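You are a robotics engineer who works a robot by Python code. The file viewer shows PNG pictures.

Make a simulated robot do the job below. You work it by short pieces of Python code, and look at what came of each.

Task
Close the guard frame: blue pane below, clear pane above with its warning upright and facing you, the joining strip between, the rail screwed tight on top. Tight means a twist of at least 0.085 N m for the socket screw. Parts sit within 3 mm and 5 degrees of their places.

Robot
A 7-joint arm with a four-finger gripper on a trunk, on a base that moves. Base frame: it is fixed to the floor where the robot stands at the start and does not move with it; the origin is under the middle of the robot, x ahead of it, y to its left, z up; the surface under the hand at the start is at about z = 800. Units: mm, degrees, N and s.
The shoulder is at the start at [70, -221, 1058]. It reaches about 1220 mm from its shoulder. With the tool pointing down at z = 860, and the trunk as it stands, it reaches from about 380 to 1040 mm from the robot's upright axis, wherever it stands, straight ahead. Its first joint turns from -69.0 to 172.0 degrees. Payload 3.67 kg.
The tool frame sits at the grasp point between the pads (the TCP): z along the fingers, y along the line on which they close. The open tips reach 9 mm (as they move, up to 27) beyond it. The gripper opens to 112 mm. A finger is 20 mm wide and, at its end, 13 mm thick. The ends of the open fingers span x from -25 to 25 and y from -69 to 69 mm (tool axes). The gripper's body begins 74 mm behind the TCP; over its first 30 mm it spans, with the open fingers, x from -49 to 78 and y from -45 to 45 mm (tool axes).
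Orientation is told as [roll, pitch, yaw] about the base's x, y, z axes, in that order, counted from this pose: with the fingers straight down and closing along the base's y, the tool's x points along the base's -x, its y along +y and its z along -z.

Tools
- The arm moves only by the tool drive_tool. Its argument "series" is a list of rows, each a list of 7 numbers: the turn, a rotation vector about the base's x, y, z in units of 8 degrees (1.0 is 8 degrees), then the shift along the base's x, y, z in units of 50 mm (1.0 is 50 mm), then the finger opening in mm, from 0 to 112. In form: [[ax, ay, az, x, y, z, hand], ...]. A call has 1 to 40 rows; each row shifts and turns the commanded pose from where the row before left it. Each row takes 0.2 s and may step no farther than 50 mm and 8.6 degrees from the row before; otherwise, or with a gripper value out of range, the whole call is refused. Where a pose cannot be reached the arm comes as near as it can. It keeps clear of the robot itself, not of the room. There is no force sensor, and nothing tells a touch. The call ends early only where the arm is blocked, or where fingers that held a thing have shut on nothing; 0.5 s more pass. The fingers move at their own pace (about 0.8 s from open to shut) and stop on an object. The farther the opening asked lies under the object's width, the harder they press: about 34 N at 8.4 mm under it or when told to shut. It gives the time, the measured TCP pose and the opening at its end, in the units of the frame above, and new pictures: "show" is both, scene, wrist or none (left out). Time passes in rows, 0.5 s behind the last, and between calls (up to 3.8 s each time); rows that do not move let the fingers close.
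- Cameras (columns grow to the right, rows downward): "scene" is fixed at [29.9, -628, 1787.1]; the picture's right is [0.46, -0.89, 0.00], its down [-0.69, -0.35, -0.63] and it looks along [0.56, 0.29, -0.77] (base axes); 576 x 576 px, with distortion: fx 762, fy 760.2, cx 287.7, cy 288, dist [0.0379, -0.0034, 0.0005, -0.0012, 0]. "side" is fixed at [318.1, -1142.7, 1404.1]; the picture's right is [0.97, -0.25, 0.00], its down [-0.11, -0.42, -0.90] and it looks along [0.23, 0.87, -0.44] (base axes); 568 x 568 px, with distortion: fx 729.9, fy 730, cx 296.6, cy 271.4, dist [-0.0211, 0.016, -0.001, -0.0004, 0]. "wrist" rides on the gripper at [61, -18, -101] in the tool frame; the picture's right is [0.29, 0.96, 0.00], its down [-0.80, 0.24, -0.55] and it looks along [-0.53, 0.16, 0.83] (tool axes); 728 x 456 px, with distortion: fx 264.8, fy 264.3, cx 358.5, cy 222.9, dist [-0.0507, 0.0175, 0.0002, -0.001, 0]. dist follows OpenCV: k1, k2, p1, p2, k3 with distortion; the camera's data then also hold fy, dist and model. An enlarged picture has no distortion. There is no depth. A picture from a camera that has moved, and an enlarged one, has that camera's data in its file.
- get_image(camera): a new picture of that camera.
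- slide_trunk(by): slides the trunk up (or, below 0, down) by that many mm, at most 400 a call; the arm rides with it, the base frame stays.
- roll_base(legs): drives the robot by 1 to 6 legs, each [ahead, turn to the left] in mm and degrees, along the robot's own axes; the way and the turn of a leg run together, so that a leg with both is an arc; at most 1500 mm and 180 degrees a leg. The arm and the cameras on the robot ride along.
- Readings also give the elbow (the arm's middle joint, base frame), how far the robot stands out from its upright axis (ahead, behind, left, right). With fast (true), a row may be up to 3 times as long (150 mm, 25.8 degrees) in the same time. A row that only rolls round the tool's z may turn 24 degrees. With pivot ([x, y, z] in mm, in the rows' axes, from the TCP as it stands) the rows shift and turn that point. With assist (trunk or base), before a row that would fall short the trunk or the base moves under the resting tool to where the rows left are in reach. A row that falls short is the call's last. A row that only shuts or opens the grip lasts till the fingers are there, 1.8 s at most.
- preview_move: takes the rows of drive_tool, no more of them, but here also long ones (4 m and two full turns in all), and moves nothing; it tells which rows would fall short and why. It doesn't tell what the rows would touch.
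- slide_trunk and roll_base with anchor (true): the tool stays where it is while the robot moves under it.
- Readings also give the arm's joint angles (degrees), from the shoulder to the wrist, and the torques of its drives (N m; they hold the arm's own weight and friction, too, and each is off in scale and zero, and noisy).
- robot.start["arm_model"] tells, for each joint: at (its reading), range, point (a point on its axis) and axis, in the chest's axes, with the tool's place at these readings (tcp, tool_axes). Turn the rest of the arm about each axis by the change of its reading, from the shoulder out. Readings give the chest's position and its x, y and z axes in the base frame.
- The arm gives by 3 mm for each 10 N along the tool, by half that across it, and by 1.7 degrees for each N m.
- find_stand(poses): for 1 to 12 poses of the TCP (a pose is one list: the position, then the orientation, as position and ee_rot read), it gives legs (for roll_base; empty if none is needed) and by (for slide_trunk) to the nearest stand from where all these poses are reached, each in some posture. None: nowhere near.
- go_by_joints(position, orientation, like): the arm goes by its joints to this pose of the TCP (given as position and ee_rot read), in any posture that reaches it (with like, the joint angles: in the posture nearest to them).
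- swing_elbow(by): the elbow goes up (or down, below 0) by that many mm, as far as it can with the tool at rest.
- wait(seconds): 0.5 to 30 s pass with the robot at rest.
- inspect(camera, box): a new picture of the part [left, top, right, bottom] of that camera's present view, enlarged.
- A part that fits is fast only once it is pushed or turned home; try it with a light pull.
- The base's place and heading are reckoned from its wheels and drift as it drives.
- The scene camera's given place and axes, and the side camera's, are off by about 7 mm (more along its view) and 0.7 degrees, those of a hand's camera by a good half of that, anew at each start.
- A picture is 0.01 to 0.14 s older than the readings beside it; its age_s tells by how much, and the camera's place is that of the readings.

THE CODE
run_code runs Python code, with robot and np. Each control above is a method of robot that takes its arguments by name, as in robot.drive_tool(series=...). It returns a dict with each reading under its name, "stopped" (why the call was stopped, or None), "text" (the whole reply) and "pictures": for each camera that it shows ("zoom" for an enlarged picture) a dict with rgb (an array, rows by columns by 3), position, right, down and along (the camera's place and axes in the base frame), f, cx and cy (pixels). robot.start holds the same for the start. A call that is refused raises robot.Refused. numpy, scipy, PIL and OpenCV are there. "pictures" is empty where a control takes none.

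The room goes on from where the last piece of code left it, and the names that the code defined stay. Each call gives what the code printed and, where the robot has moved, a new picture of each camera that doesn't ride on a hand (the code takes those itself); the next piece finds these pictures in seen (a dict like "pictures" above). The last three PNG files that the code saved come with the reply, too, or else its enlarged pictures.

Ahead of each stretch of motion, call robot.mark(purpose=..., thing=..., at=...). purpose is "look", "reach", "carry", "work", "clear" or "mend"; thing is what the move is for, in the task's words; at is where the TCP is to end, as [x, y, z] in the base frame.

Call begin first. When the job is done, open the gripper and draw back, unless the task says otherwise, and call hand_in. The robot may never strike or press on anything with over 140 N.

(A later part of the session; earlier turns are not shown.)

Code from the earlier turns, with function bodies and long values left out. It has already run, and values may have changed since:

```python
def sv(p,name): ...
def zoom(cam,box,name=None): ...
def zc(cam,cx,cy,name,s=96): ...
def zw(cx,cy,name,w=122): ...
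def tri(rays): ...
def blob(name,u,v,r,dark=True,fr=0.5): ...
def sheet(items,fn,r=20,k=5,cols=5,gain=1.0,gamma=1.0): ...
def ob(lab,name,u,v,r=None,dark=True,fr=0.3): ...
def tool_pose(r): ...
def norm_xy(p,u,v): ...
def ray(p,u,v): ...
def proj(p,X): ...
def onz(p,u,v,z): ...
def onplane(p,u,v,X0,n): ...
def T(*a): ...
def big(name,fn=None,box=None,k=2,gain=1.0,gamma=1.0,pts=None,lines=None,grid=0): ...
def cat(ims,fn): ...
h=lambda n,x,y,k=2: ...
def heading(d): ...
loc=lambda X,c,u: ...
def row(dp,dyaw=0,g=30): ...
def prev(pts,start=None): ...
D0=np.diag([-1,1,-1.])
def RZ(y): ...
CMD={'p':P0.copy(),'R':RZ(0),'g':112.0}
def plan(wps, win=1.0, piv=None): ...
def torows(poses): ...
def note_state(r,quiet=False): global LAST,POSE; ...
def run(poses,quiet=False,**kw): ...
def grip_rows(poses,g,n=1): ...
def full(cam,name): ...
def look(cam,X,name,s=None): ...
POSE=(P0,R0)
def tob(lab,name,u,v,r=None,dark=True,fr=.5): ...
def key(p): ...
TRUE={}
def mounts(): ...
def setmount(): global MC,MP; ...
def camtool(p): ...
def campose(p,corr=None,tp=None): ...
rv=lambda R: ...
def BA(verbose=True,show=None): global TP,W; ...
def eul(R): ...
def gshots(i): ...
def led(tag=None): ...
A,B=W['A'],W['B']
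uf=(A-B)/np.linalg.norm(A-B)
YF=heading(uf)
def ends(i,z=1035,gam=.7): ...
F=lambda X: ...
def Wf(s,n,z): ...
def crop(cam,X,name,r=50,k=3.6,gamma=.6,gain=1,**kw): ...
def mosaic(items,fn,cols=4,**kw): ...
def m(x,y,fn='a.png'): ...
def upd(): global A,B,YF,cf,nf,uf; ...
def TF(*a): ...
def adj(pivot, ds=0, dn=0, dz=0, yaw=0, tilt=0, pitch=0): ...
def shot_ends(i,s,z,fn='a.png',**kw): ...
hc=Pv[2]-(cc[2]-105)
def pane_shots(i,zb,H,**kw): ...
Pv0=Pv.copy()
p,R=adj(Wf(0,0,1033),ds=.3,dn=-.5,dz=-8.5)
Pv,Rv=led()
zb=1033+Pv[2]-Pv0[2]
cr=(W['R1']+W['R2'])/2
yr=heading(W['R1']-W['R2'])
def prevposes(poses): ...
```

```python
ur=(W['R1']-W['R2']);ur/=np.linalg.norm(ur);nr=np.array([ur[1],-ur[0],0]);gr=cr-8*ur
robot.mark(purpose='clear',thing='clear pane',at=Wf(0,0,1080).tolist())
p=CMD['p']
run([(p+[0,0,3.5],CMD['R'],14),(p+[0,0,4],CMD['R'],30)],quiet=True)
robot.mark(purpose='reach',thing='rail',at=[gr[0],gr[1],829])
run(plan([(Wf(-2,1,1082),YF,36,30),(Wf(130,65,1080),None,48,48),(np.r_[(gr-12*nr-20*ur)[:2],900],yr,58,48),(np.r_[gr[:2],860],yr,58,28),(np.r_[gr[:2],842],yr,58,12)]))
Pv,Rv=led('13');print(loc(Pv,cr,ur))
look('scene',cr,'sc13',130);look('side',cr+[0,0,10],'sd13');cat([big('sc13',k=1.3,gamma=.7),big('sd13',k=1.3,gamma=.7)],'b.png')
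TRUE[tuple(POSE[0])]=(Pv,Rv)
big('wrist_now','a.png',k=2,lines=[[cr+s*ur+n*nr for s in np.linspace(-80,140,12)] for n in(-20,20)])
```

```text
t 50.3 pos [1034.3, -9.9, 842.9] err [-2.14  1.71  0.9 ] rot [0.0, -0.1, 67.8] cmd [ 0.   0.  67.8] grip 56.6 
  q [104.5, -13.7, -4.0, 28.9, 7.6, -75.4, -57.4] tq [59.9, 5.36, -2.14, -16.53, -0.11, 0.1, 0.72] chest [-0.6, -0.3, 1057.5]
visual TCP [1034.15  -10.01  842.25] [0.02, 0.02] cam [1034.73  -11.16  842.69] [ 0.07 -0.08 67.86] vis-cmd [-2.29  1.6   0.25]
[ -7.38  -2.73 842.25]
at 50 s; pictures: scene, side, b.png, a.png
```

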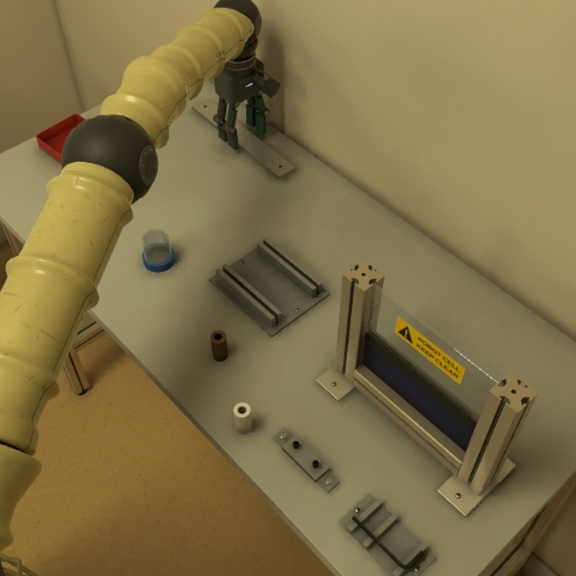

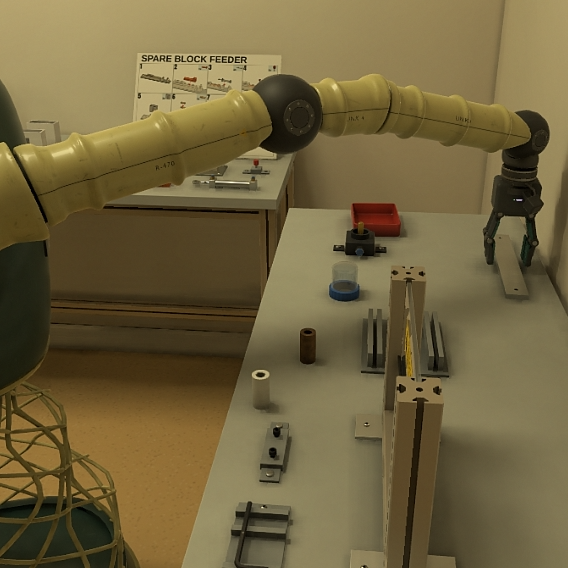

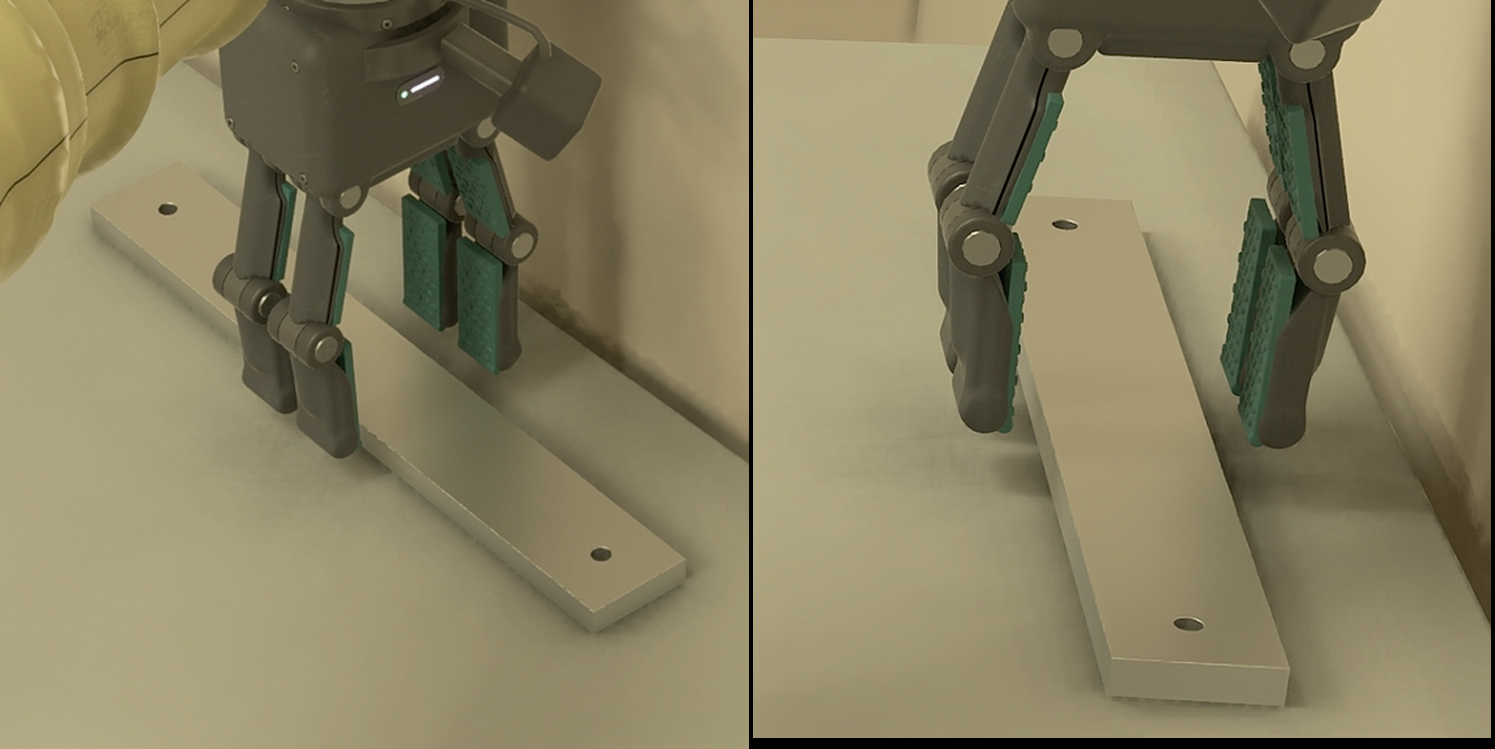

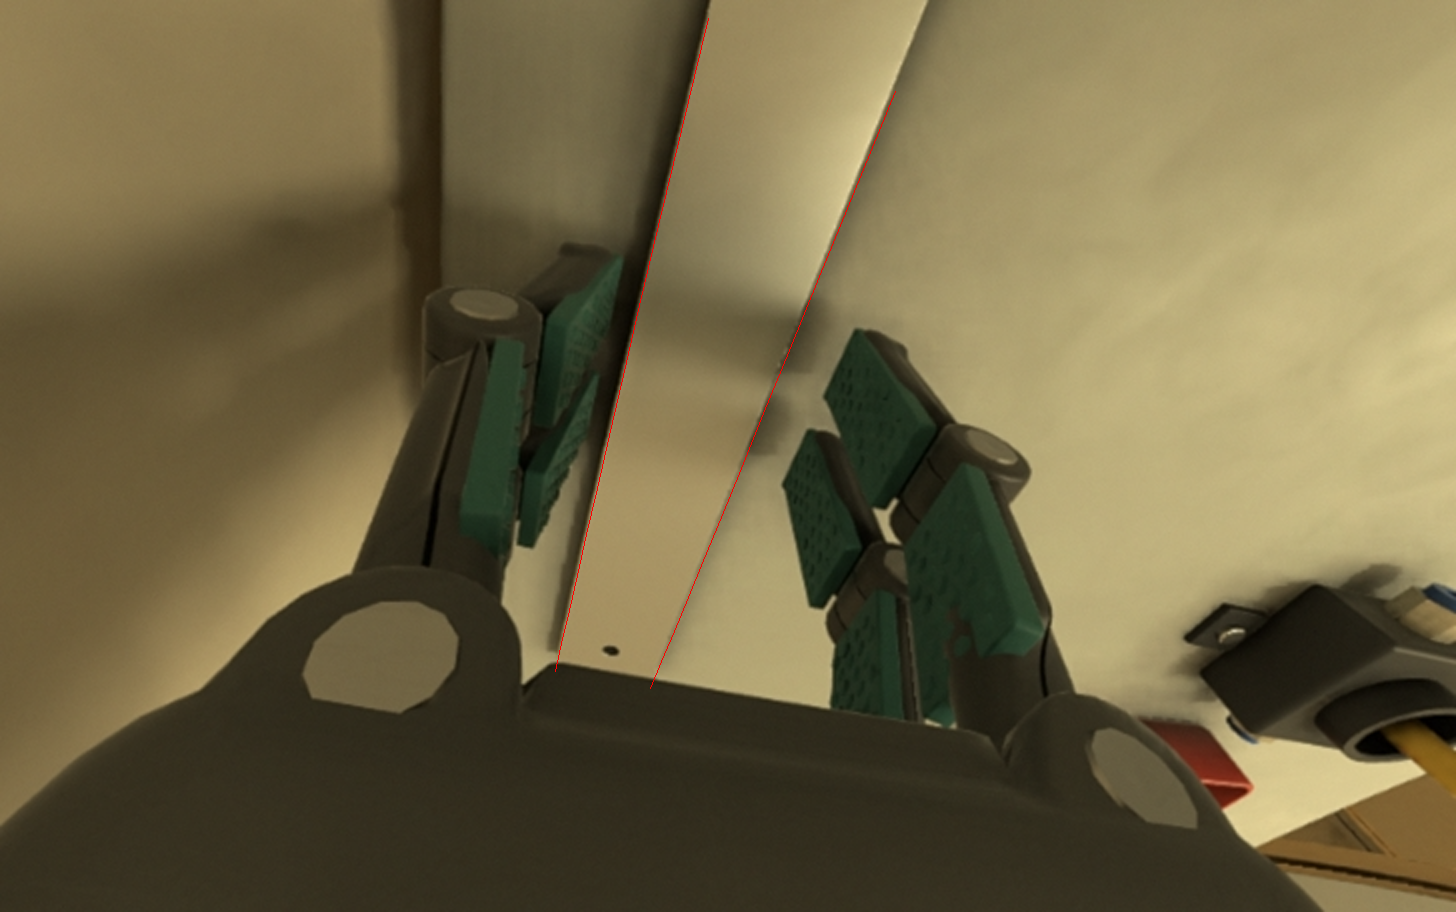

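```python
p=CMD['p']+2.3*nr+[0,0,829.3-Pv[2]]
run(grip_rows(plan([(p,None,48,8)]),31))
Pv,Rv=led();grl=loc(Pv,cr,ur);print(grl);hr=Pv[2]-800.7
assert 37<LAST['grip_width']<43
robot.mark(purpose='carry',thing='rail',at=Wf(grl[0],0,1030.3+hr).tolist())
run(plan([(p+[0,0,25],None,31,14),(Wf(330,110,1030+hr+28),YF,31,45),(Wf(grl[0]-1,1.5,1030+hr+25),YF,31,45),(Wf(grl[0]-1,1.5,1030.3+hr+4),YF,31,12)]))
Pv,Rv=led();print(F(Pv));zt=Pv[2]-hr+10
circ=lambda X,r:[np.array(X)+[r*np.cos(t),r*np.sin(t),0] for t in np.linspace(0,2*np.pi,37)]
shot_ends(14,119.85,zt,r=60,k=4,gamma=.7,pts=[np.r_[X[:2],zt] for X in(A,B)])
```

```text
t 51.8 pos [1036.7, -11.2, 829.3] err [-1.87  1.28  0.25] rot [0.0, -0.1, 67.8] cmd [ 0.   0.  67.8] grip 40.1 
  q [103.3, -13.6, -4.1, 27.8, 7.4, -75.2, -57.3] tq [60.57, 4.19, -1.88, -16.42, -0.16, 0.25, 0.45] chest [-0.5, -0.2, 1057.5]
visual TCP [1036.18  -10.32  829.94] [0.05, 0.05] cam [1035.33  -10.33  829.75] [ 0.05 -0.05 67.8 ] vis-cmd [-2.39  2.16  0.89]
[ -6.91  -0.73 829.94]
t 56.6 pos [596.2, -545.7, 1062.6] err [-2.75 -0.86 -0.94] rot [-0.2, -0.1, 69.4] cmd [ 0.    0.   69.74] grip 40.1 
  q [165.9, 14.5, -26.4, 106.5, -7.6, -54.5, -94.3] tq [28.82, -17.91, 1.53, -16.76, 0.06, 0.21, 0.49] chest [-0.6, -0.7, 1058.2]
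visual TCP [ 596.25 -544.85 1063.98] [0.01, 0.01] cam [ 596.52 -546.27 1063.25] [ 0.04 -0.06 69.44] vis-cmd [-2.7  -0.    0.44]
[  -8.84   -1.03 1063.98]
at 57 s; pictures: scene, side, a.png
```

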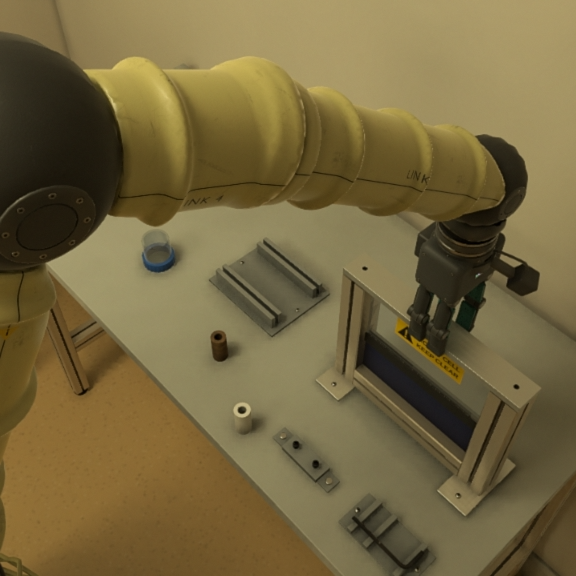

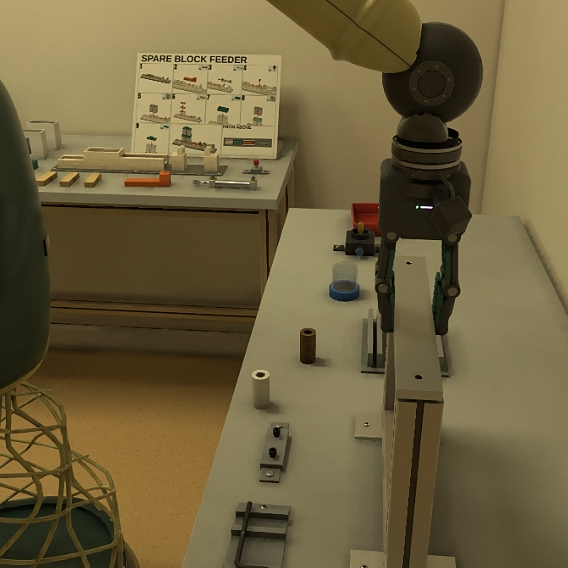

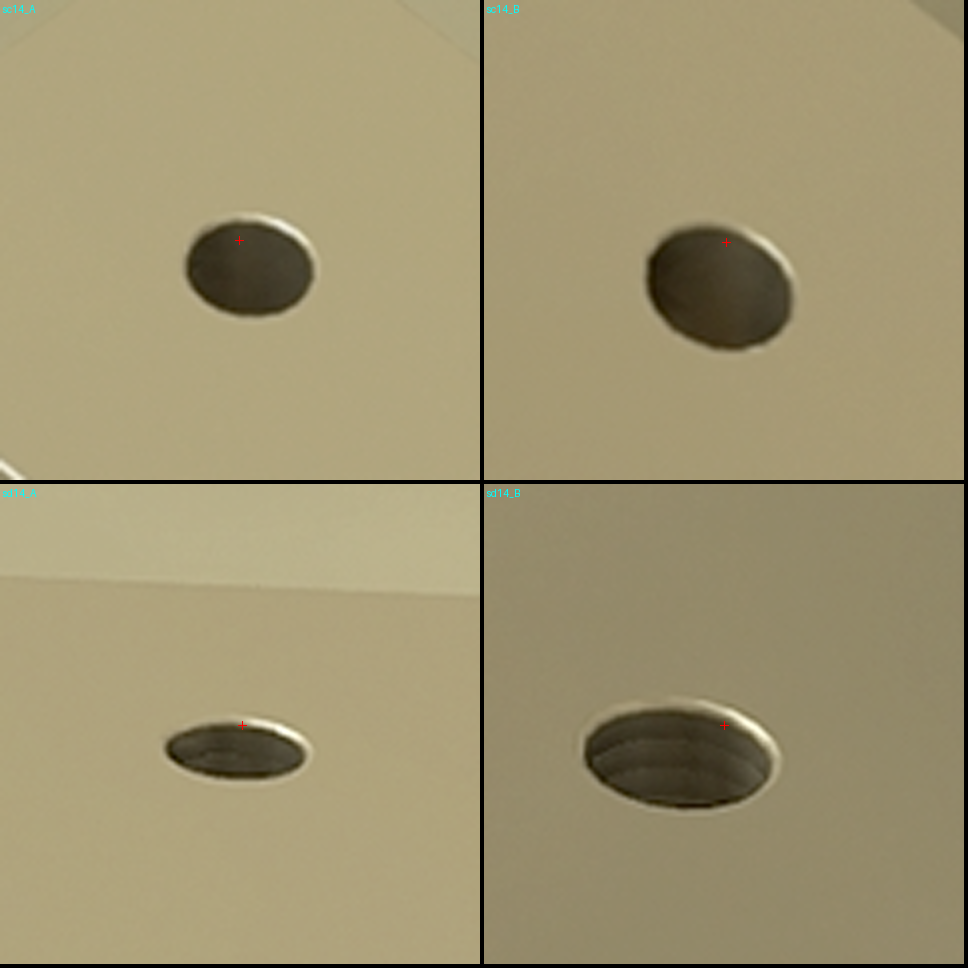

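```python
def holes(zt,i=14):
    shot_ends(i,119.85,zt,r=60,k=3,gamma=.7,pts=[np.r_[X[:2],zt] for X in(A,B)]);out=[]
    for e,X in(('A',A),('B',B)):
        q=[]
        for t in('sc','sd'):
            n=f'{t}{i}_{e}';u,v=proj(n,np.r_[X[:2],zt]);u,v=blob(n,u,v,40,True,.5);q.append((n,*blob(n,u,v,30,True,.4)))
        out.append(TF(*q))
    a,b=out;c=(a+b)/2;yaw=-np.degrees((a[1]-b[1])/240);pit=np.degrees((a[2]-b[2])/240);print('centre',c,'yaw',yaw,'pitch',pit);return c,yaw,pit
c,yaw,pit=holes(zt)
p,R=adj(Wf(*c),ds=-c[0],dn=-c[1],dz=-(c[2]+.35-1040.3)+1.5,yaw=-yaw,pitch=-pit)
run(plan([(p,R,31,2.5)]))
c,yaw,pit=holes(1041.5)
```

```text
[ 118.81   -0.37 1043.69] [0.0, 0.0]
[-120.99   -1.73 1043.79] [0.01, 0.01]
centre [  -1.09   -1.05 1043.74] yaw -0.3259191621067605 pitch -0.025249386296172915
t 57.7 pos [598.6, -542.1, 1060.0] err [-1.75  2.09 -1.25] rot [0.0, -0.1, 70.0] cmd [-0.   -0.03 70.06] grip 40.1 
  q [165.7, 14.6, -26.0, 106.6, -7.7, -54.3, -94.4] tq [29.07, -18.14, 1.3, -15.72, 0.06, 0.14, 0.51] chest [-0.3, -0.9, 1058.2]
[ 121.6    -0.19 1041.39] [0.03, 0.03]
[-118.32    0.63 1041.58] [0.01, 0.01]
centre [   1.64    0.22 1041.49] yaw 0.1950062851598809 pitch -0.04388717757772298
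at 58 s; pictures: scene, side, a.png
```

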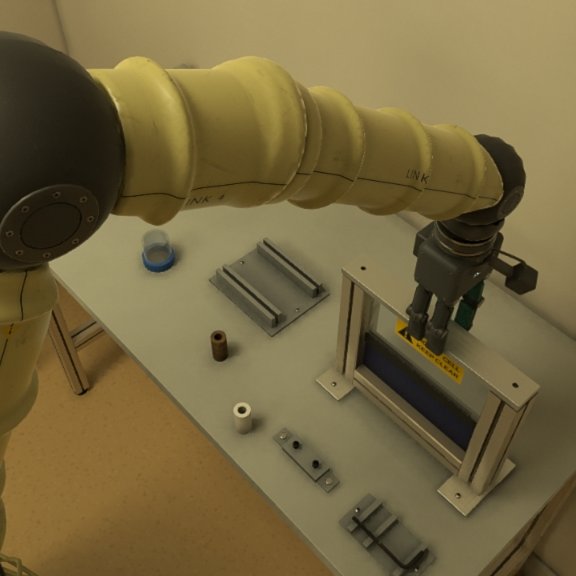

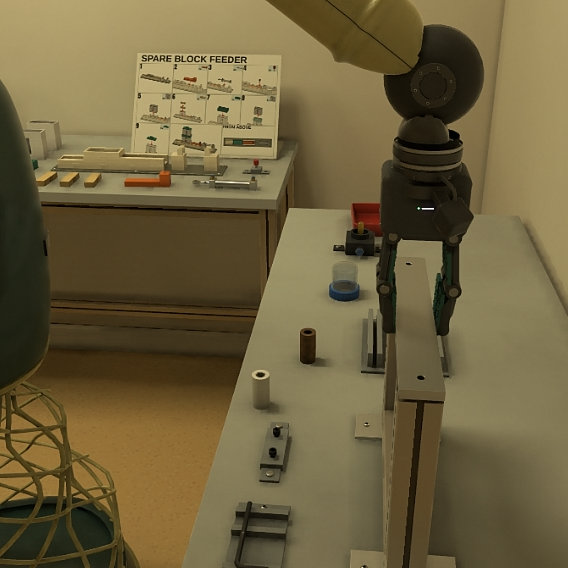

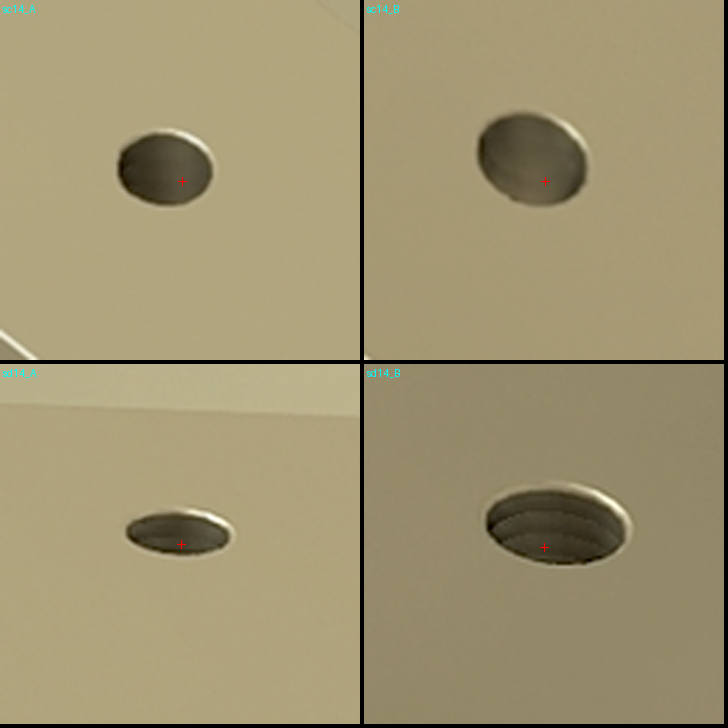

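```python
p,R=adj(Wf(*c),ds=-.9,dn=-.15,dz=-.7,yaw=-.08)
run(plan([(p,R,31,2.5)],win=.5))
c,yaw,pit=holes(1040.8)
```

```text
t 58.4 pos [597.8, -543.5, 1061.0] err [-2.08  1.49  0.45] rot [0.0, -0.1, 69.9] cmd [-0.   -0.03 69.98] grip 40.1 
  q [165.7, 14.7, -26.1, 106.6, -7.8, -54.2, -94.5] tq [28.81, -20.29, 1.11, -15.97, -0.18, 0.22, 0.56] chest [-0.4, -0.7, 1058.2]
[ 120.34   -0.16 1040.48] [0.07, 0.07]
[-119.49    0.58 1040.64] [0.07, 0.07]
centre [   0.42    0.21 1040.56] yaw 0.17546662667841556 pitch -0.03693850876479582
at 58 s; pictures: scene, side, a.png
```

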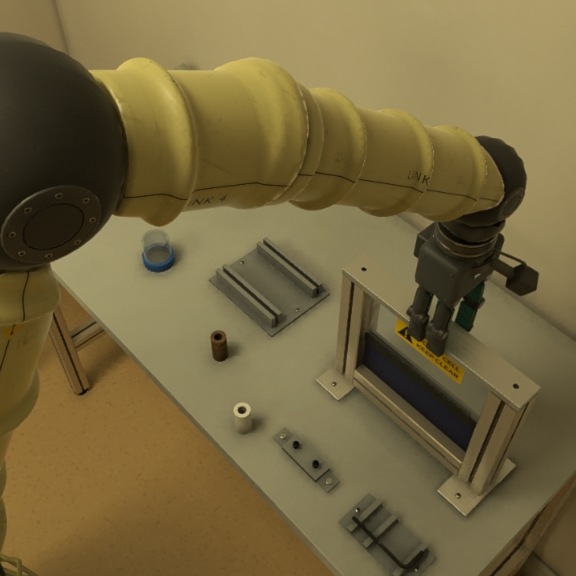

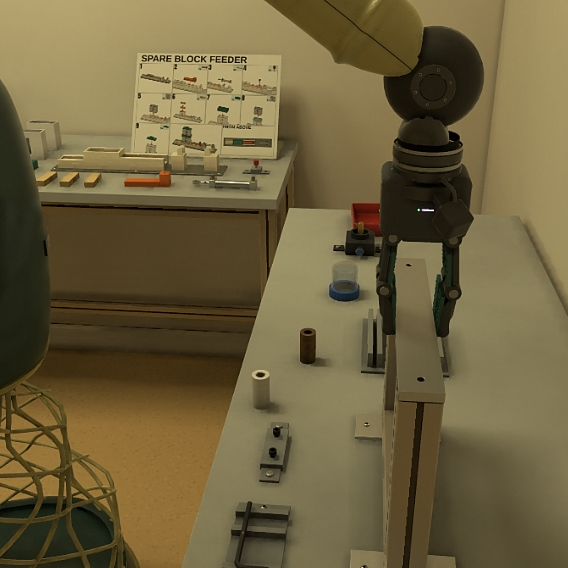

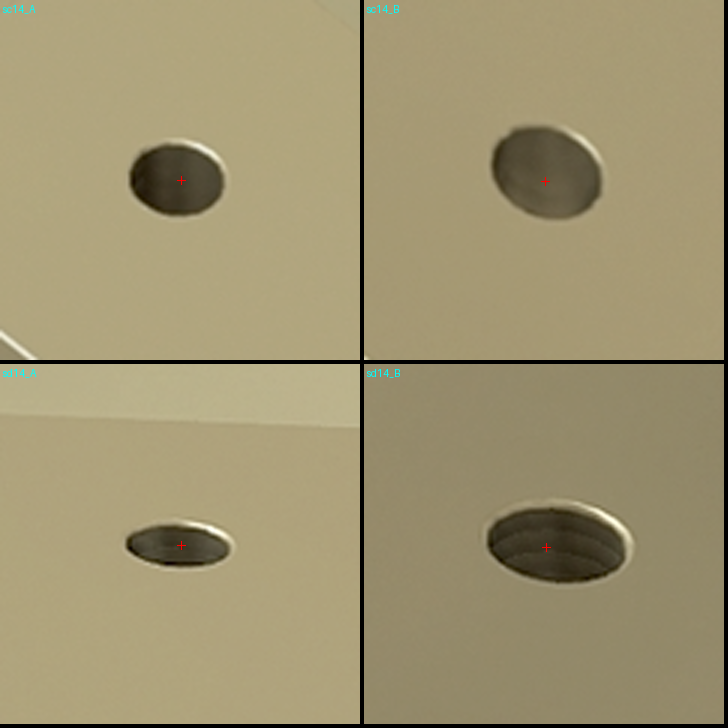

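```python
p,R=adj(Wf(*c),ds=-.35,dn=-.17,dz=-.6,yaw=-.08)
run(plan([(p,R,31,2.5)],win=.5))
c,yaw,pit=holes(1040.1)
```

```text
t 58.9 pos [595.5, -543.8, 1060.2] err [-4.09  1.45  0.25] rot [-0.1, -0.1, 69.9] cmd [-0.   -0.03 69.9 ] grip 40.1 
  q [165.8, 14.7, -26.2, 106.8, -7.8, -54.1, -94.5] tq [28.08, -19.11, 1.91, -15.24, -0.12, 0.2, 0.63] chest [-0.6, -0.8, 1058.2]
[ 120.18   -1.17 1039.98] [0.1, 0.1]
[-119.64   -0.44 1039.91] [0.09, 0.09]
centre [   0.27   -0.8  1039.94] yaw 0.17429973765465814 pitch 0.016095819899493567
at 59 s; pictures: scene, side, a.png
```

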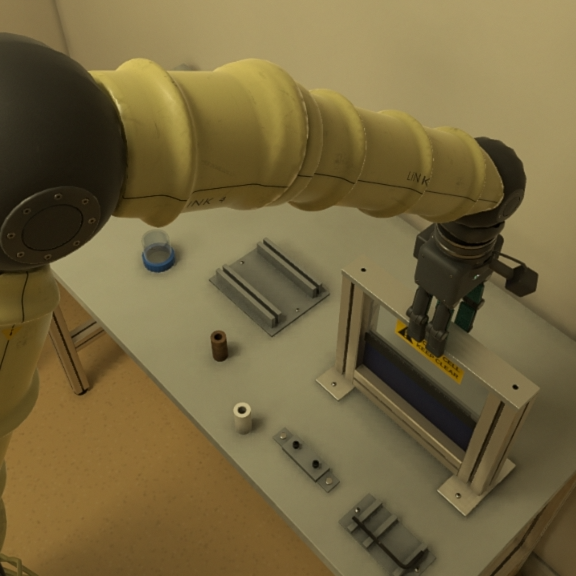

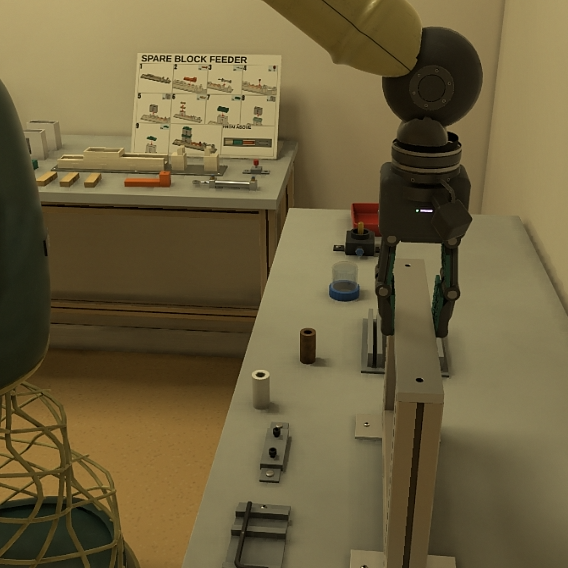

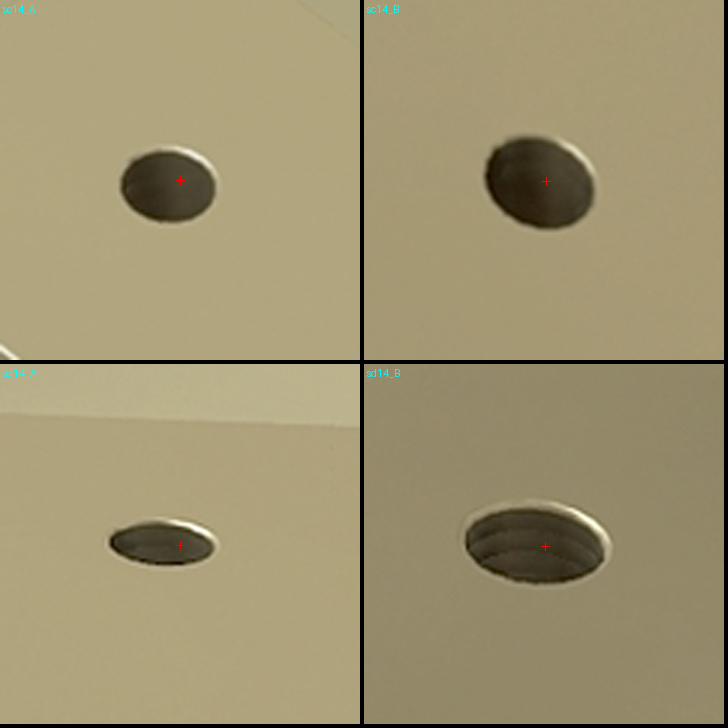

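```python
p,R=adj(Wf(*c),ds=-.15,dn=.45,dz=0,yaw=-.08)
run(plan([(p,R,31,2.5)],win=.5))
c,yaw,pit=holes(1040.)
```

```text
t 59.5 pos [597.6, -543.7, 1060.5] err [-2.35  1.85  0.55] rot [-0.1, -0.1, 69.9] cmd [-0.   -0.03 69.82] grip 40.1 
  q [165.7, 14.7, -26.2, 106.6, -7.8, -54.1, -94.5] tq [28.74, -17.9, 1.36, -15.47, -0.2, 0.13, 0.43] chest [-0.5, -0.8, 1058.2]
[ 119.8    -0.28 1039.96] [0.01, 0.01]
[-120.02    0.61 1039.88] [0.04, 0.04]
centre [  -0.11    0.16 1039.92] yaw 0.21074989851022477 pitch 0.017302803262706615
at 59 s; pictures: scene, side, a.png
```

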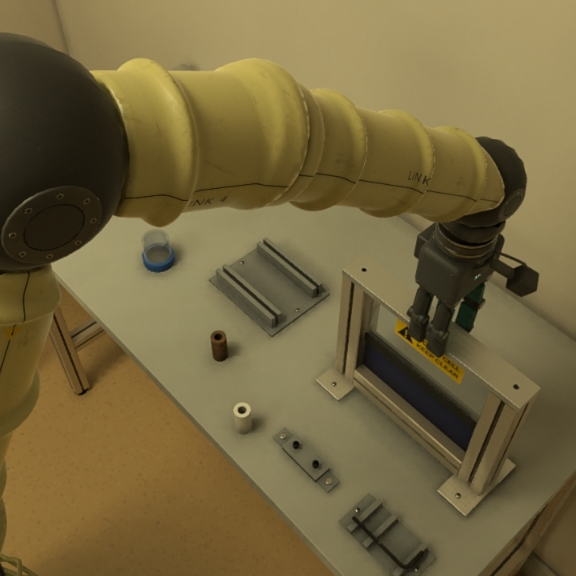

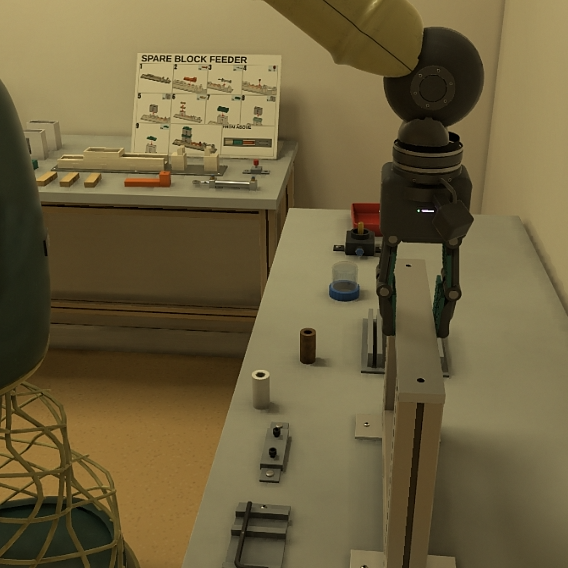

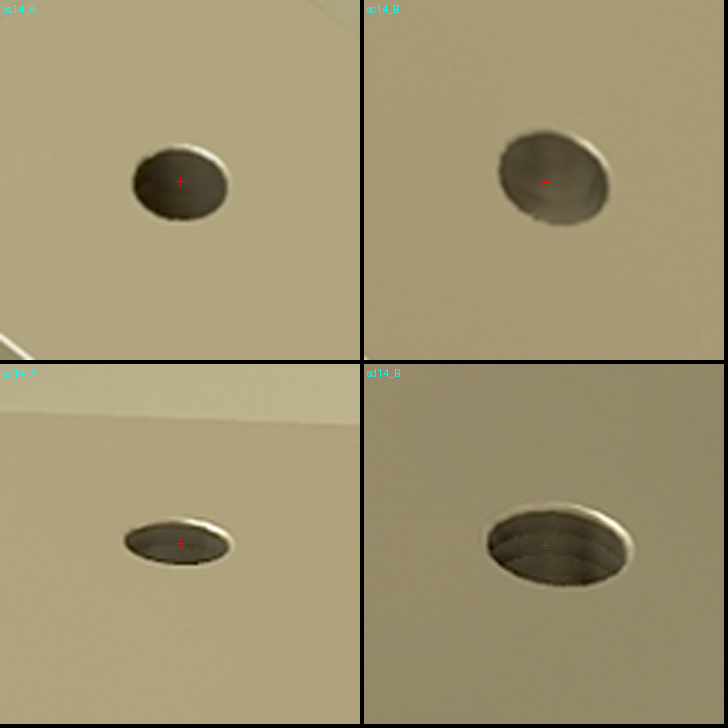

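```python
R=RZ(-.1)*CMD['R'];p=CMD['p']
run([(p,R,31)],quiet=True)
c,yaw,pit=holes(1040.)
if abs(c[1])+abs(np.radians(yaw)*120)<.7 and abs(c[0])<.5:
    robot.mark(purpose='clear',thing='rail',at=(p+[0,0,30]).tolist())
    run([(p,R,42),(p,R,54)])
    c,yaw,pit=holes(1040.)
print(W['S1'],W['S2'],T(('w6_S',467,138),h('w3_S',848,366),('s3',252,192)))
mosaic([('side',W['S1']-[0,0,4],'sdS1'),('side',W['S2']-[0,0,4],'sdS2'),('scene',W['S1']-[0,0,4],'scS1'),('scene',W['S2']-[0,0,4],'scS2')],'b.png',r=45,k=4,gamma=.5,lines=[circ(W[s]-[0,0,dz],r) for s in('S1','S2') for dz,r in[(0,5),(6,5),(10,3.2)]])
```

```text
[ 119.55   -0.32 1039.88] [0.01, 0.01]
[-120.28    0.48 1039.91] [0.01, 0.01]
centre [  -0.36    0.08 1039.89] yaw 0.19173812585758856 pitch -0.006190862620864871
t 60.7 pos [598.0, -543.4, 1059.2] err [-1.95  2.15 -0.75] rot [0.0, -0.2, 69.9] cmd [-0.   -0.03 69.72] grip 54.3 
  q [165.6, 14.8, -26.1, 106.5, -7.8, -54.2, -94.5] tq [27.12, -18.04, 1.0, -15.0, -0.28, 0.2, 0.48] chest [-0.6, -0.6, 1058.2]
[ 119.6    -0.31 1039.85] [0.01, 0.01]
[-120.26    0.44 1039.87] [0.02, 0.02]
centre [  -0.33    0.07 1039.86] yaw 0.17798000573556702 pitch -0.0059655199928189155
[ 482.64 -408.23  819.85] [ 468.84 -445.66  819.86] (array([ 450.82, -454.76,  809.64]), [0.14, 0.06, 0.1])
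at 61 s; pictures: scene, side, a.png, b.png
```

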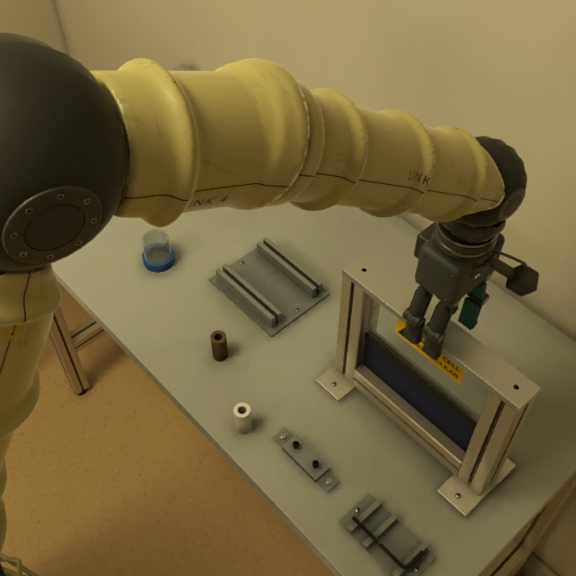

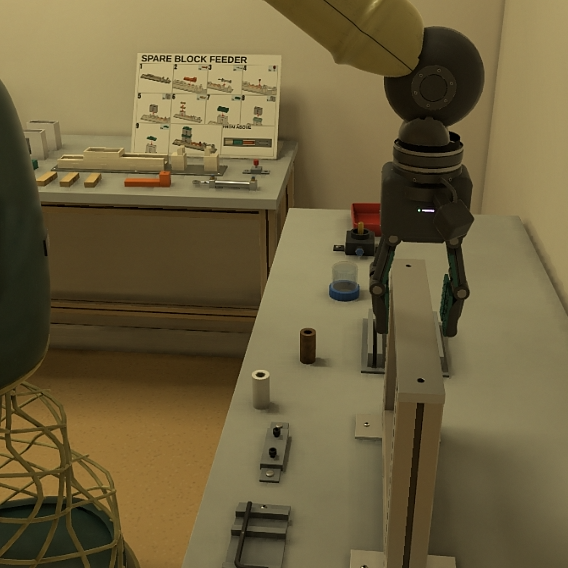

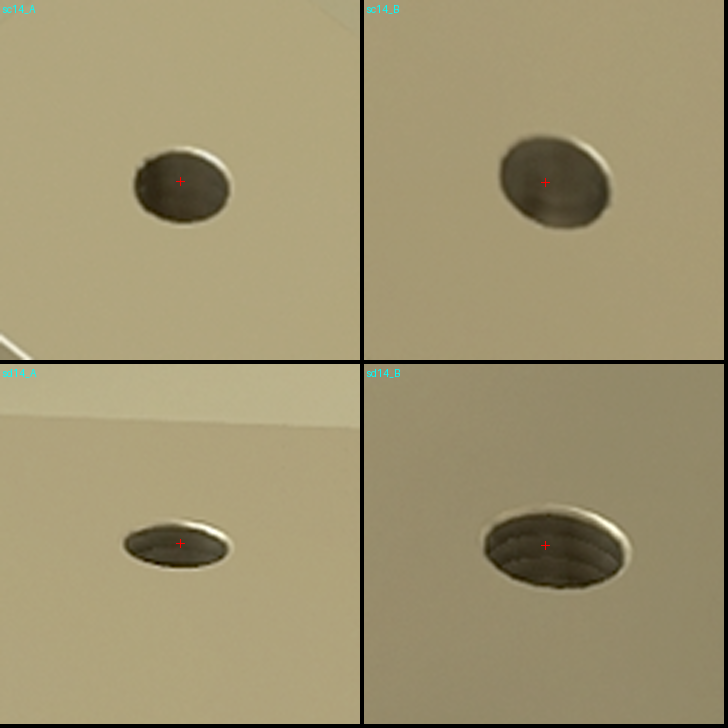

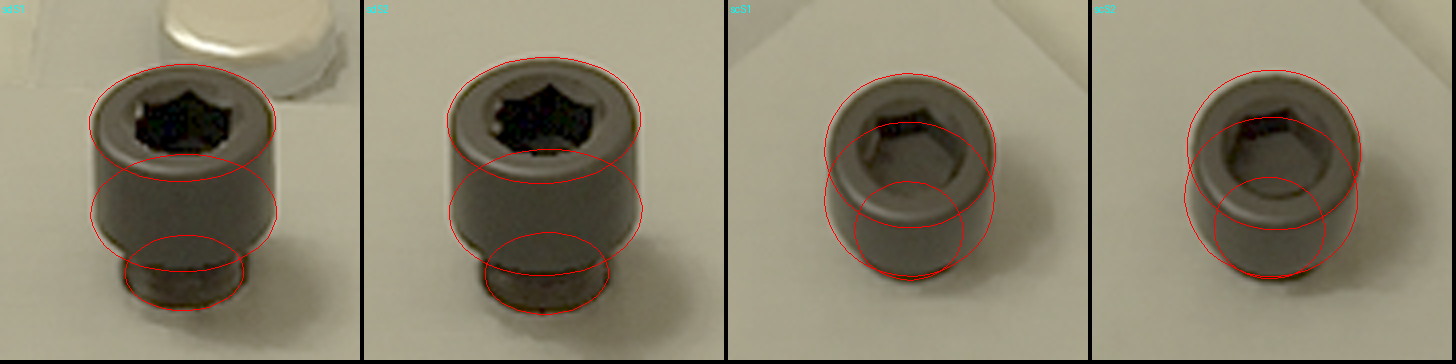

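```python
PIV=np.array([15.,0,0]);S1,S2=W['S1'].copy(),W['S2'].copy()
def tcp_at(X,yaw,piv=PIV): return (np.array(X)-RZ(yaw).apply(D0@piv)).tolist()
def pivpos(piv=PIV): return CMD['p']+CMD['R'].apply(D0@piv)
robot.mark(purpose='reach',thing='socket screw',at=tcp_at(np.r_[S1[:2],838.7],40))
off=np.array([1.5,-1,0])
run(plan([(pivpos()+[0,0,32],None,54,22),(Wf(25,-110,1085),60,40,45),(np.r_[S1[:2],960]+off,44,26,48),(np.r_[S1[:2],870]+off,40,26,40),(np.r_[S1[:2],850]+off,40,26,15)],piv=PIV))
def state():
    global Pv,Rv
    Pv,Rv=led();TRUE[tuple(POSE[0])]=(Pv,Rv)
state();print('screw in tool',Rv.T@(S1-Pv))
def tri_view(X,fn='a.png',tag='x',r=110,k=2.2,gamma=.55,**kw):
    mosaic([(c,X,f'{c}_{tag}') for c in('scene','side','wrist')],fn,cols=3,r=r,k=k,gamma=gamma,**kw)
tri_view(S1,lines=[circ(S1,5)])
```

```text
t 63.6 pos [494.4, -399.7, 849.9] err [-1.23 -0.11 -0.1 ] rot [0.1, 0.2, 40.3] cmd [ 0.  0. 40.] grip 27.8 
  q [151.9, 0.7, -25.4, 133.8, 28.9, -22.9, -90.3] tq [29.78, -5.1, -3.87, -6.53, -0.11, 0.16, 0.45] chest [-0.7, -0.5, 1058.3]
visual TCP [ 495.38 -399.81  849.63] [0.05, 0.05] cam [ 494.89 -400.48  850.07] [ 0.14  0.24 40.34] vis-cmd [-0.25 -0.22 -0.37]
screw in tool [15.05  1.76 29.83]
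at 64 s; pictures: scene, side, a.png
```

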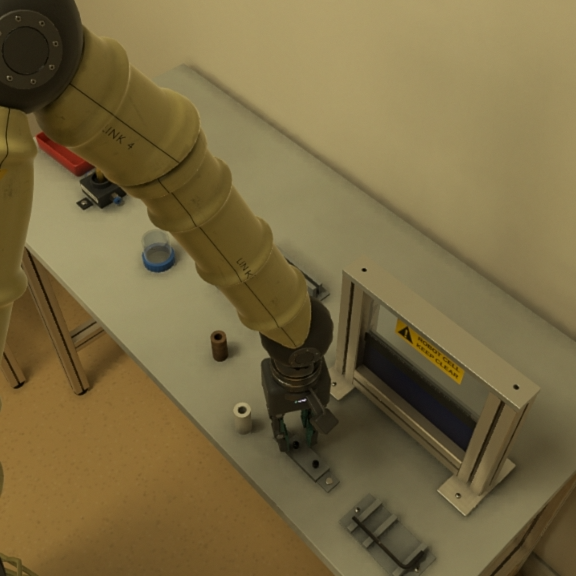

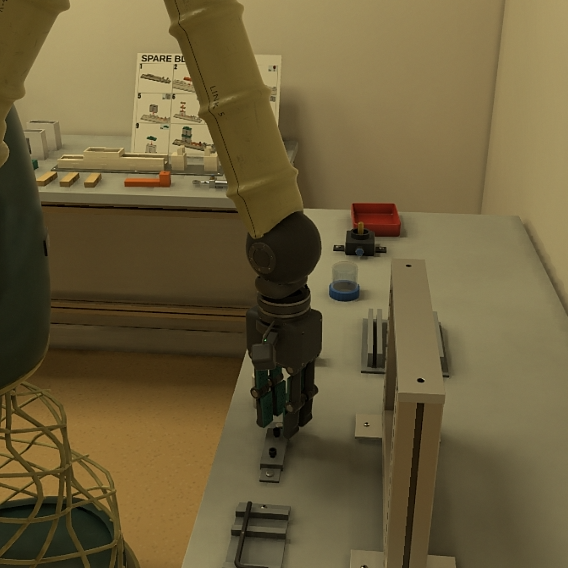

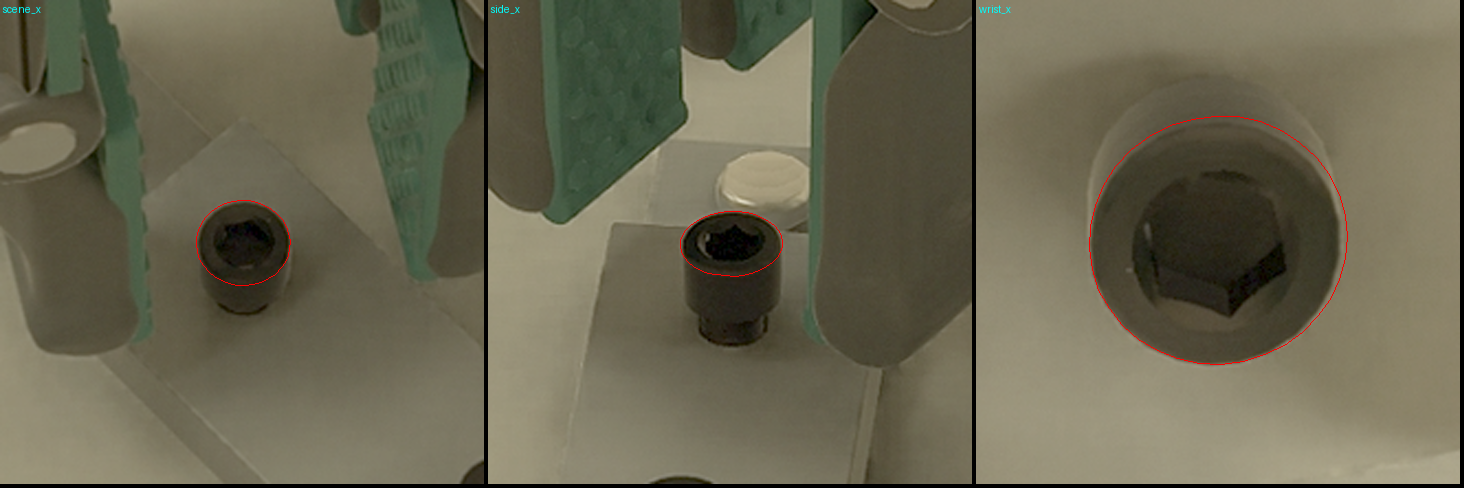

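```python
p=CMD['p']+1.3*Rv[:,1]+[0,0,838.6-Pv[2]]
run(grip_rows(plan([(p,None,17,6)]),3))
state();print('screw in tool',Rv.T@(S1-Pv))
tri_view(S1,lines=[circ(S1,5)])
```

```text
t 65.3 pos [493.6, -397.8, 838.8] err [-1.19  0.8  -0.18] rot [0.1, 0.2, 39.8] cmd [ 0.  0. 40.] grip 10.3 
  q [151.0, 1.6, -24.7, 134.1, 29.3, -21.3, -90.0] tq [29.64, -5.5, -2.93, -6.45, -0.02, 0.29, 0.58] chest [-0.6, -0.5, 1058.3]
visual TCP [ 493.58 -397.97  839.19] [0.03, 0.03] cam [ 492.88 -398.17  837.99] [ 0.23  0.16 39.83] vis-cmd [-1.21  0.63  0.21]
screw in tool [14.91 -0.93 19.38]
at 65 s; pictures: scene, side, a.png
```

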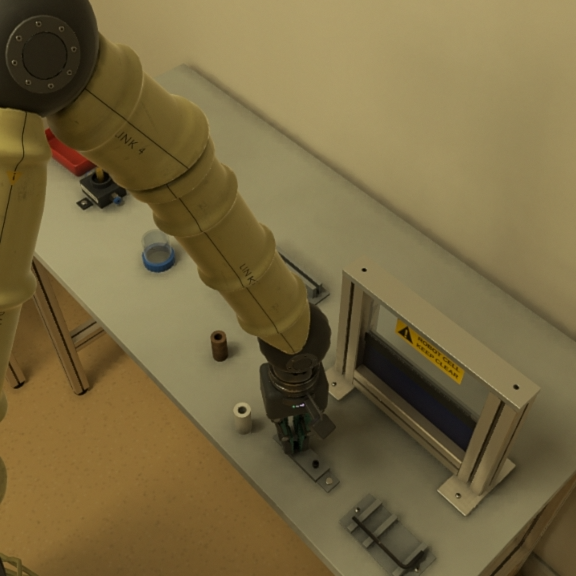

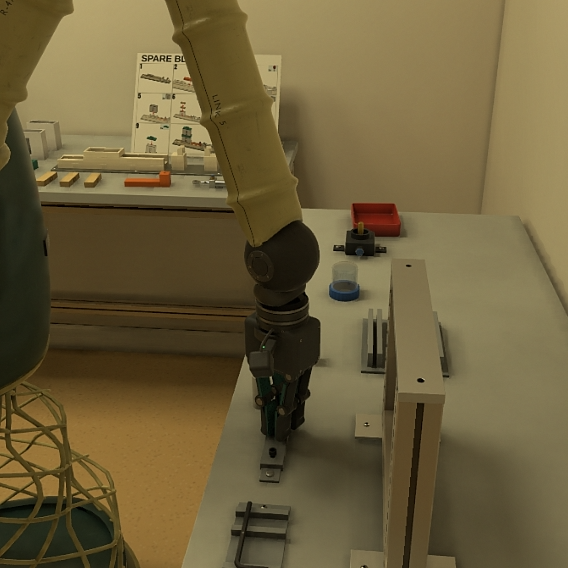

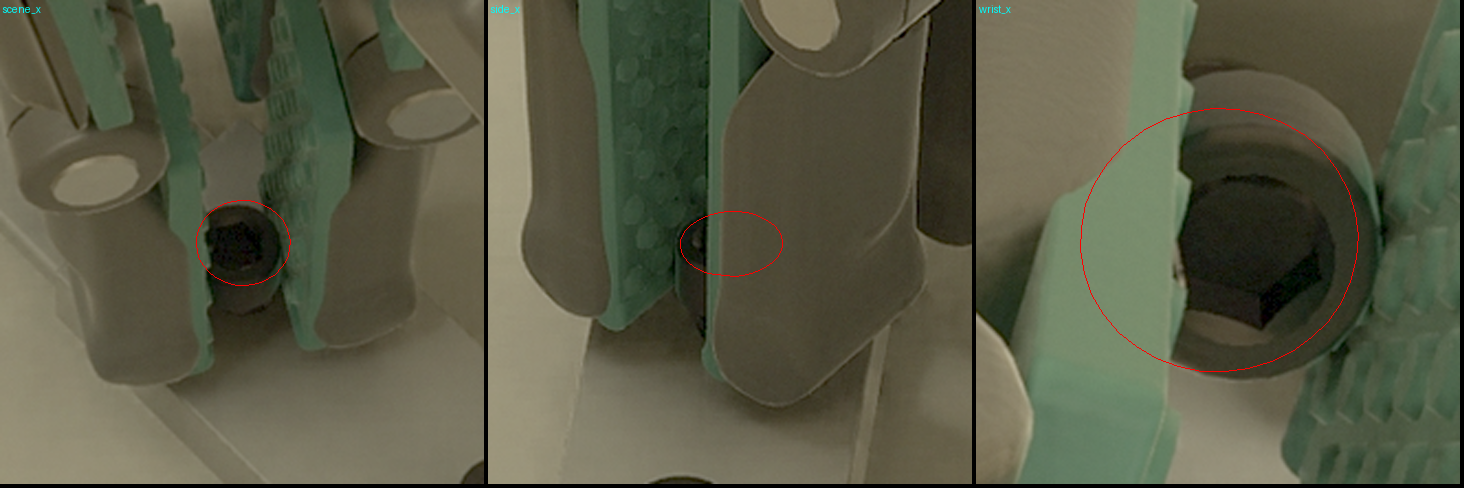

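```python
HA=Wf(119.7,-.2,1040.25);HB=Wf(-120.05,.25,1040.25)
robot.mark(purpose='carry',thing='socket screw',at=tcp_at(np.r_[HA[:2],1070],40))
q=pivpos();off=np.array([1.5,-1.3,0])
run(plan([(q+[0,0,18]-.5*Rv[:,1],None,3,7),(q+[10,0,60],None,3,35),(Wf(88,-110,1110),None,3,48),(np.r_[HA[:2],1110]+off,40,3,40),(np.r_[HA[:2],1088]+off,40,3,12)],piv=PIV))
state();tip=Pv+Rv@[15,0,39.4];print(F(tip))
tri_view(tip+[0,0,3],lines=[circ(tip,3),circ(tip+[0,0,20],5)])
```

```text
t 68.6 pos [652.1, -413.9, 1086.9] err [-2.44  2.31 -1.1 ] rot [0.1, 0.2, 39.8] cmd [ 0.  0. 40.] grip 10.3 
  q [156.1, -9.8, -31.9, 105.6, 23.3, -60.5, -78.7] tq [33.53, -2.53, -8.53, -14.2, -0.18, 0.37, 0.49] chest [-0.5, -0.5, 1057.7]
visual TCP [ 652.9  -414.72 1086.86] one view cam [ 652.84 -414.3  1086.94] [ 0.23  0.3  39.87] vis-cmd [-1.63  1.49 -1.14]
[ 119.76   -0.61 1047.52]
at 69 s; pictures: scene, side, a.png
```

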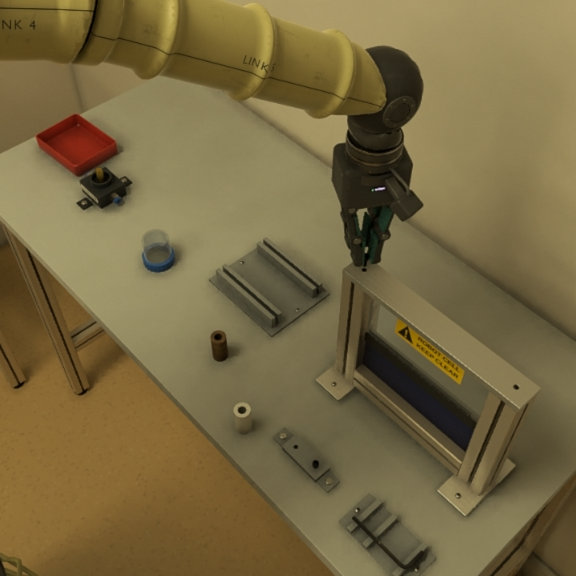

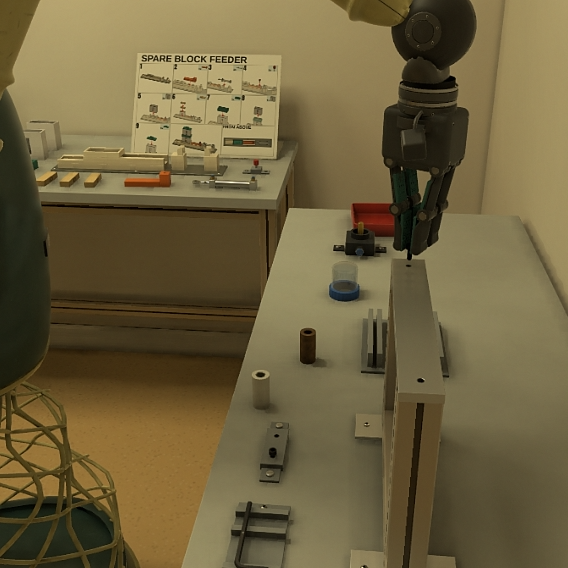

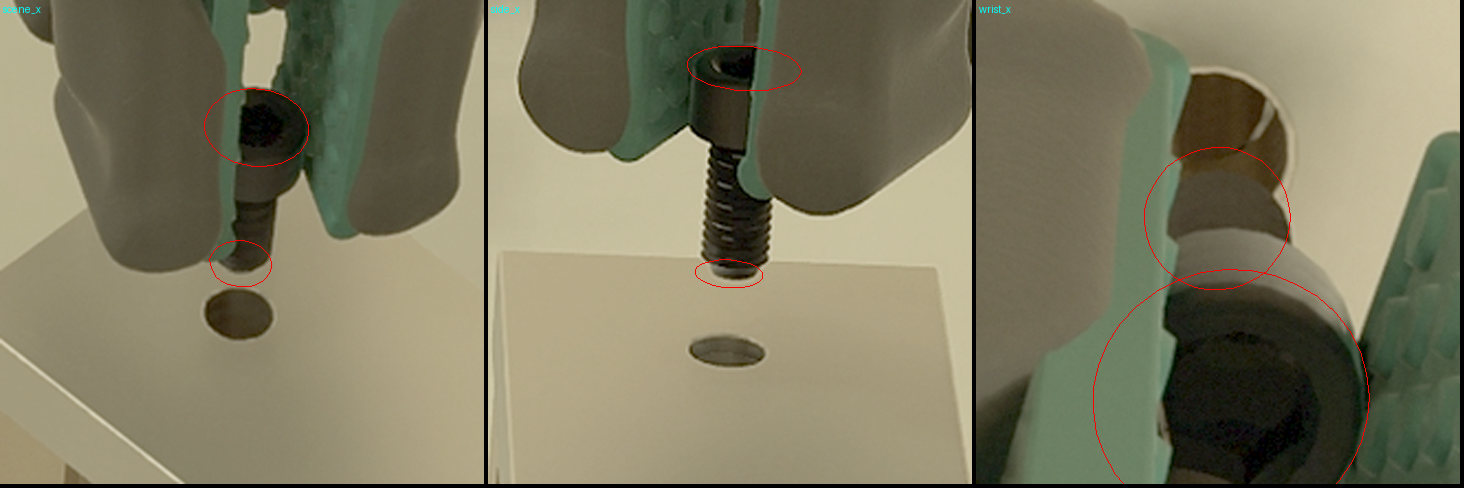

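```python
tp=TF(m(242.5,255.5),m(735,270));hd=TF(m(258,127),m(745,69),m(1238,410));hh=TF(m(239,314),m(727.5,351));print(F(HA))
```

```text
[ 120.26    0.02 1047.7 ] [0.12, 0.12]
[ 119.93   -0.58 1067.43] [0.19, 0.12, 0.27]
[ 119.56   -0.26 1039.92] [0.01, 0.01]
[ 119.7    -0.2  1040.25]
at 69 s; pictures: none, as the robot has not moved
```

```python
p=CMD['p']-.2*uf
run(plan([(p-[0,0,5],None,3,4),(p-[0,0,11],None,3,2.5)]),quiet=True)
state()
if Pv[2]-CMD['p'][2]<.8:
    run(plan([(p-[0,0,18.5],None,3,3)]));state()
hd0=Pv+Rv@[15,0,19.4];print(F(hd0))
tri_view(hd0,lines=[circ(np.r_[A[:2],hd0[2]],5)])
```

```text
visual TCP [ 653.39 -415.25 1076.63] one view cam [ 653.79 -415.45 1076.96] [ 0.15  0.25 39.88] vis-cmd [-1.08  1.14 -0.37]
t 70.9 pos [652.6, -415.2, 1070.7] err [-1.87  1.19  1.2 ] rot [0.2, 0.2, 39.8] cmd [ 0.  0. 40.] grip 10.3 
  q [155.3, -9.2, -31.4, 106.6, 23.5, -58.6, -79.0] tq [34.18, -1.57, -8.51, -15.87, -0.3, 0.73, 0.45] chest [-0.5, -0.3, 1057.7]
visual TCP [ 652.74 -415.34 1069.93] one view cam [ 652.41 -415.85 1069.44] [ 0.19  0.29 39.86] vis-cmd [-1.73  1.06  0.43]
[ 119.18   -0.47 1050.59]
at 71 s; pictures: scene, side, a.png
```

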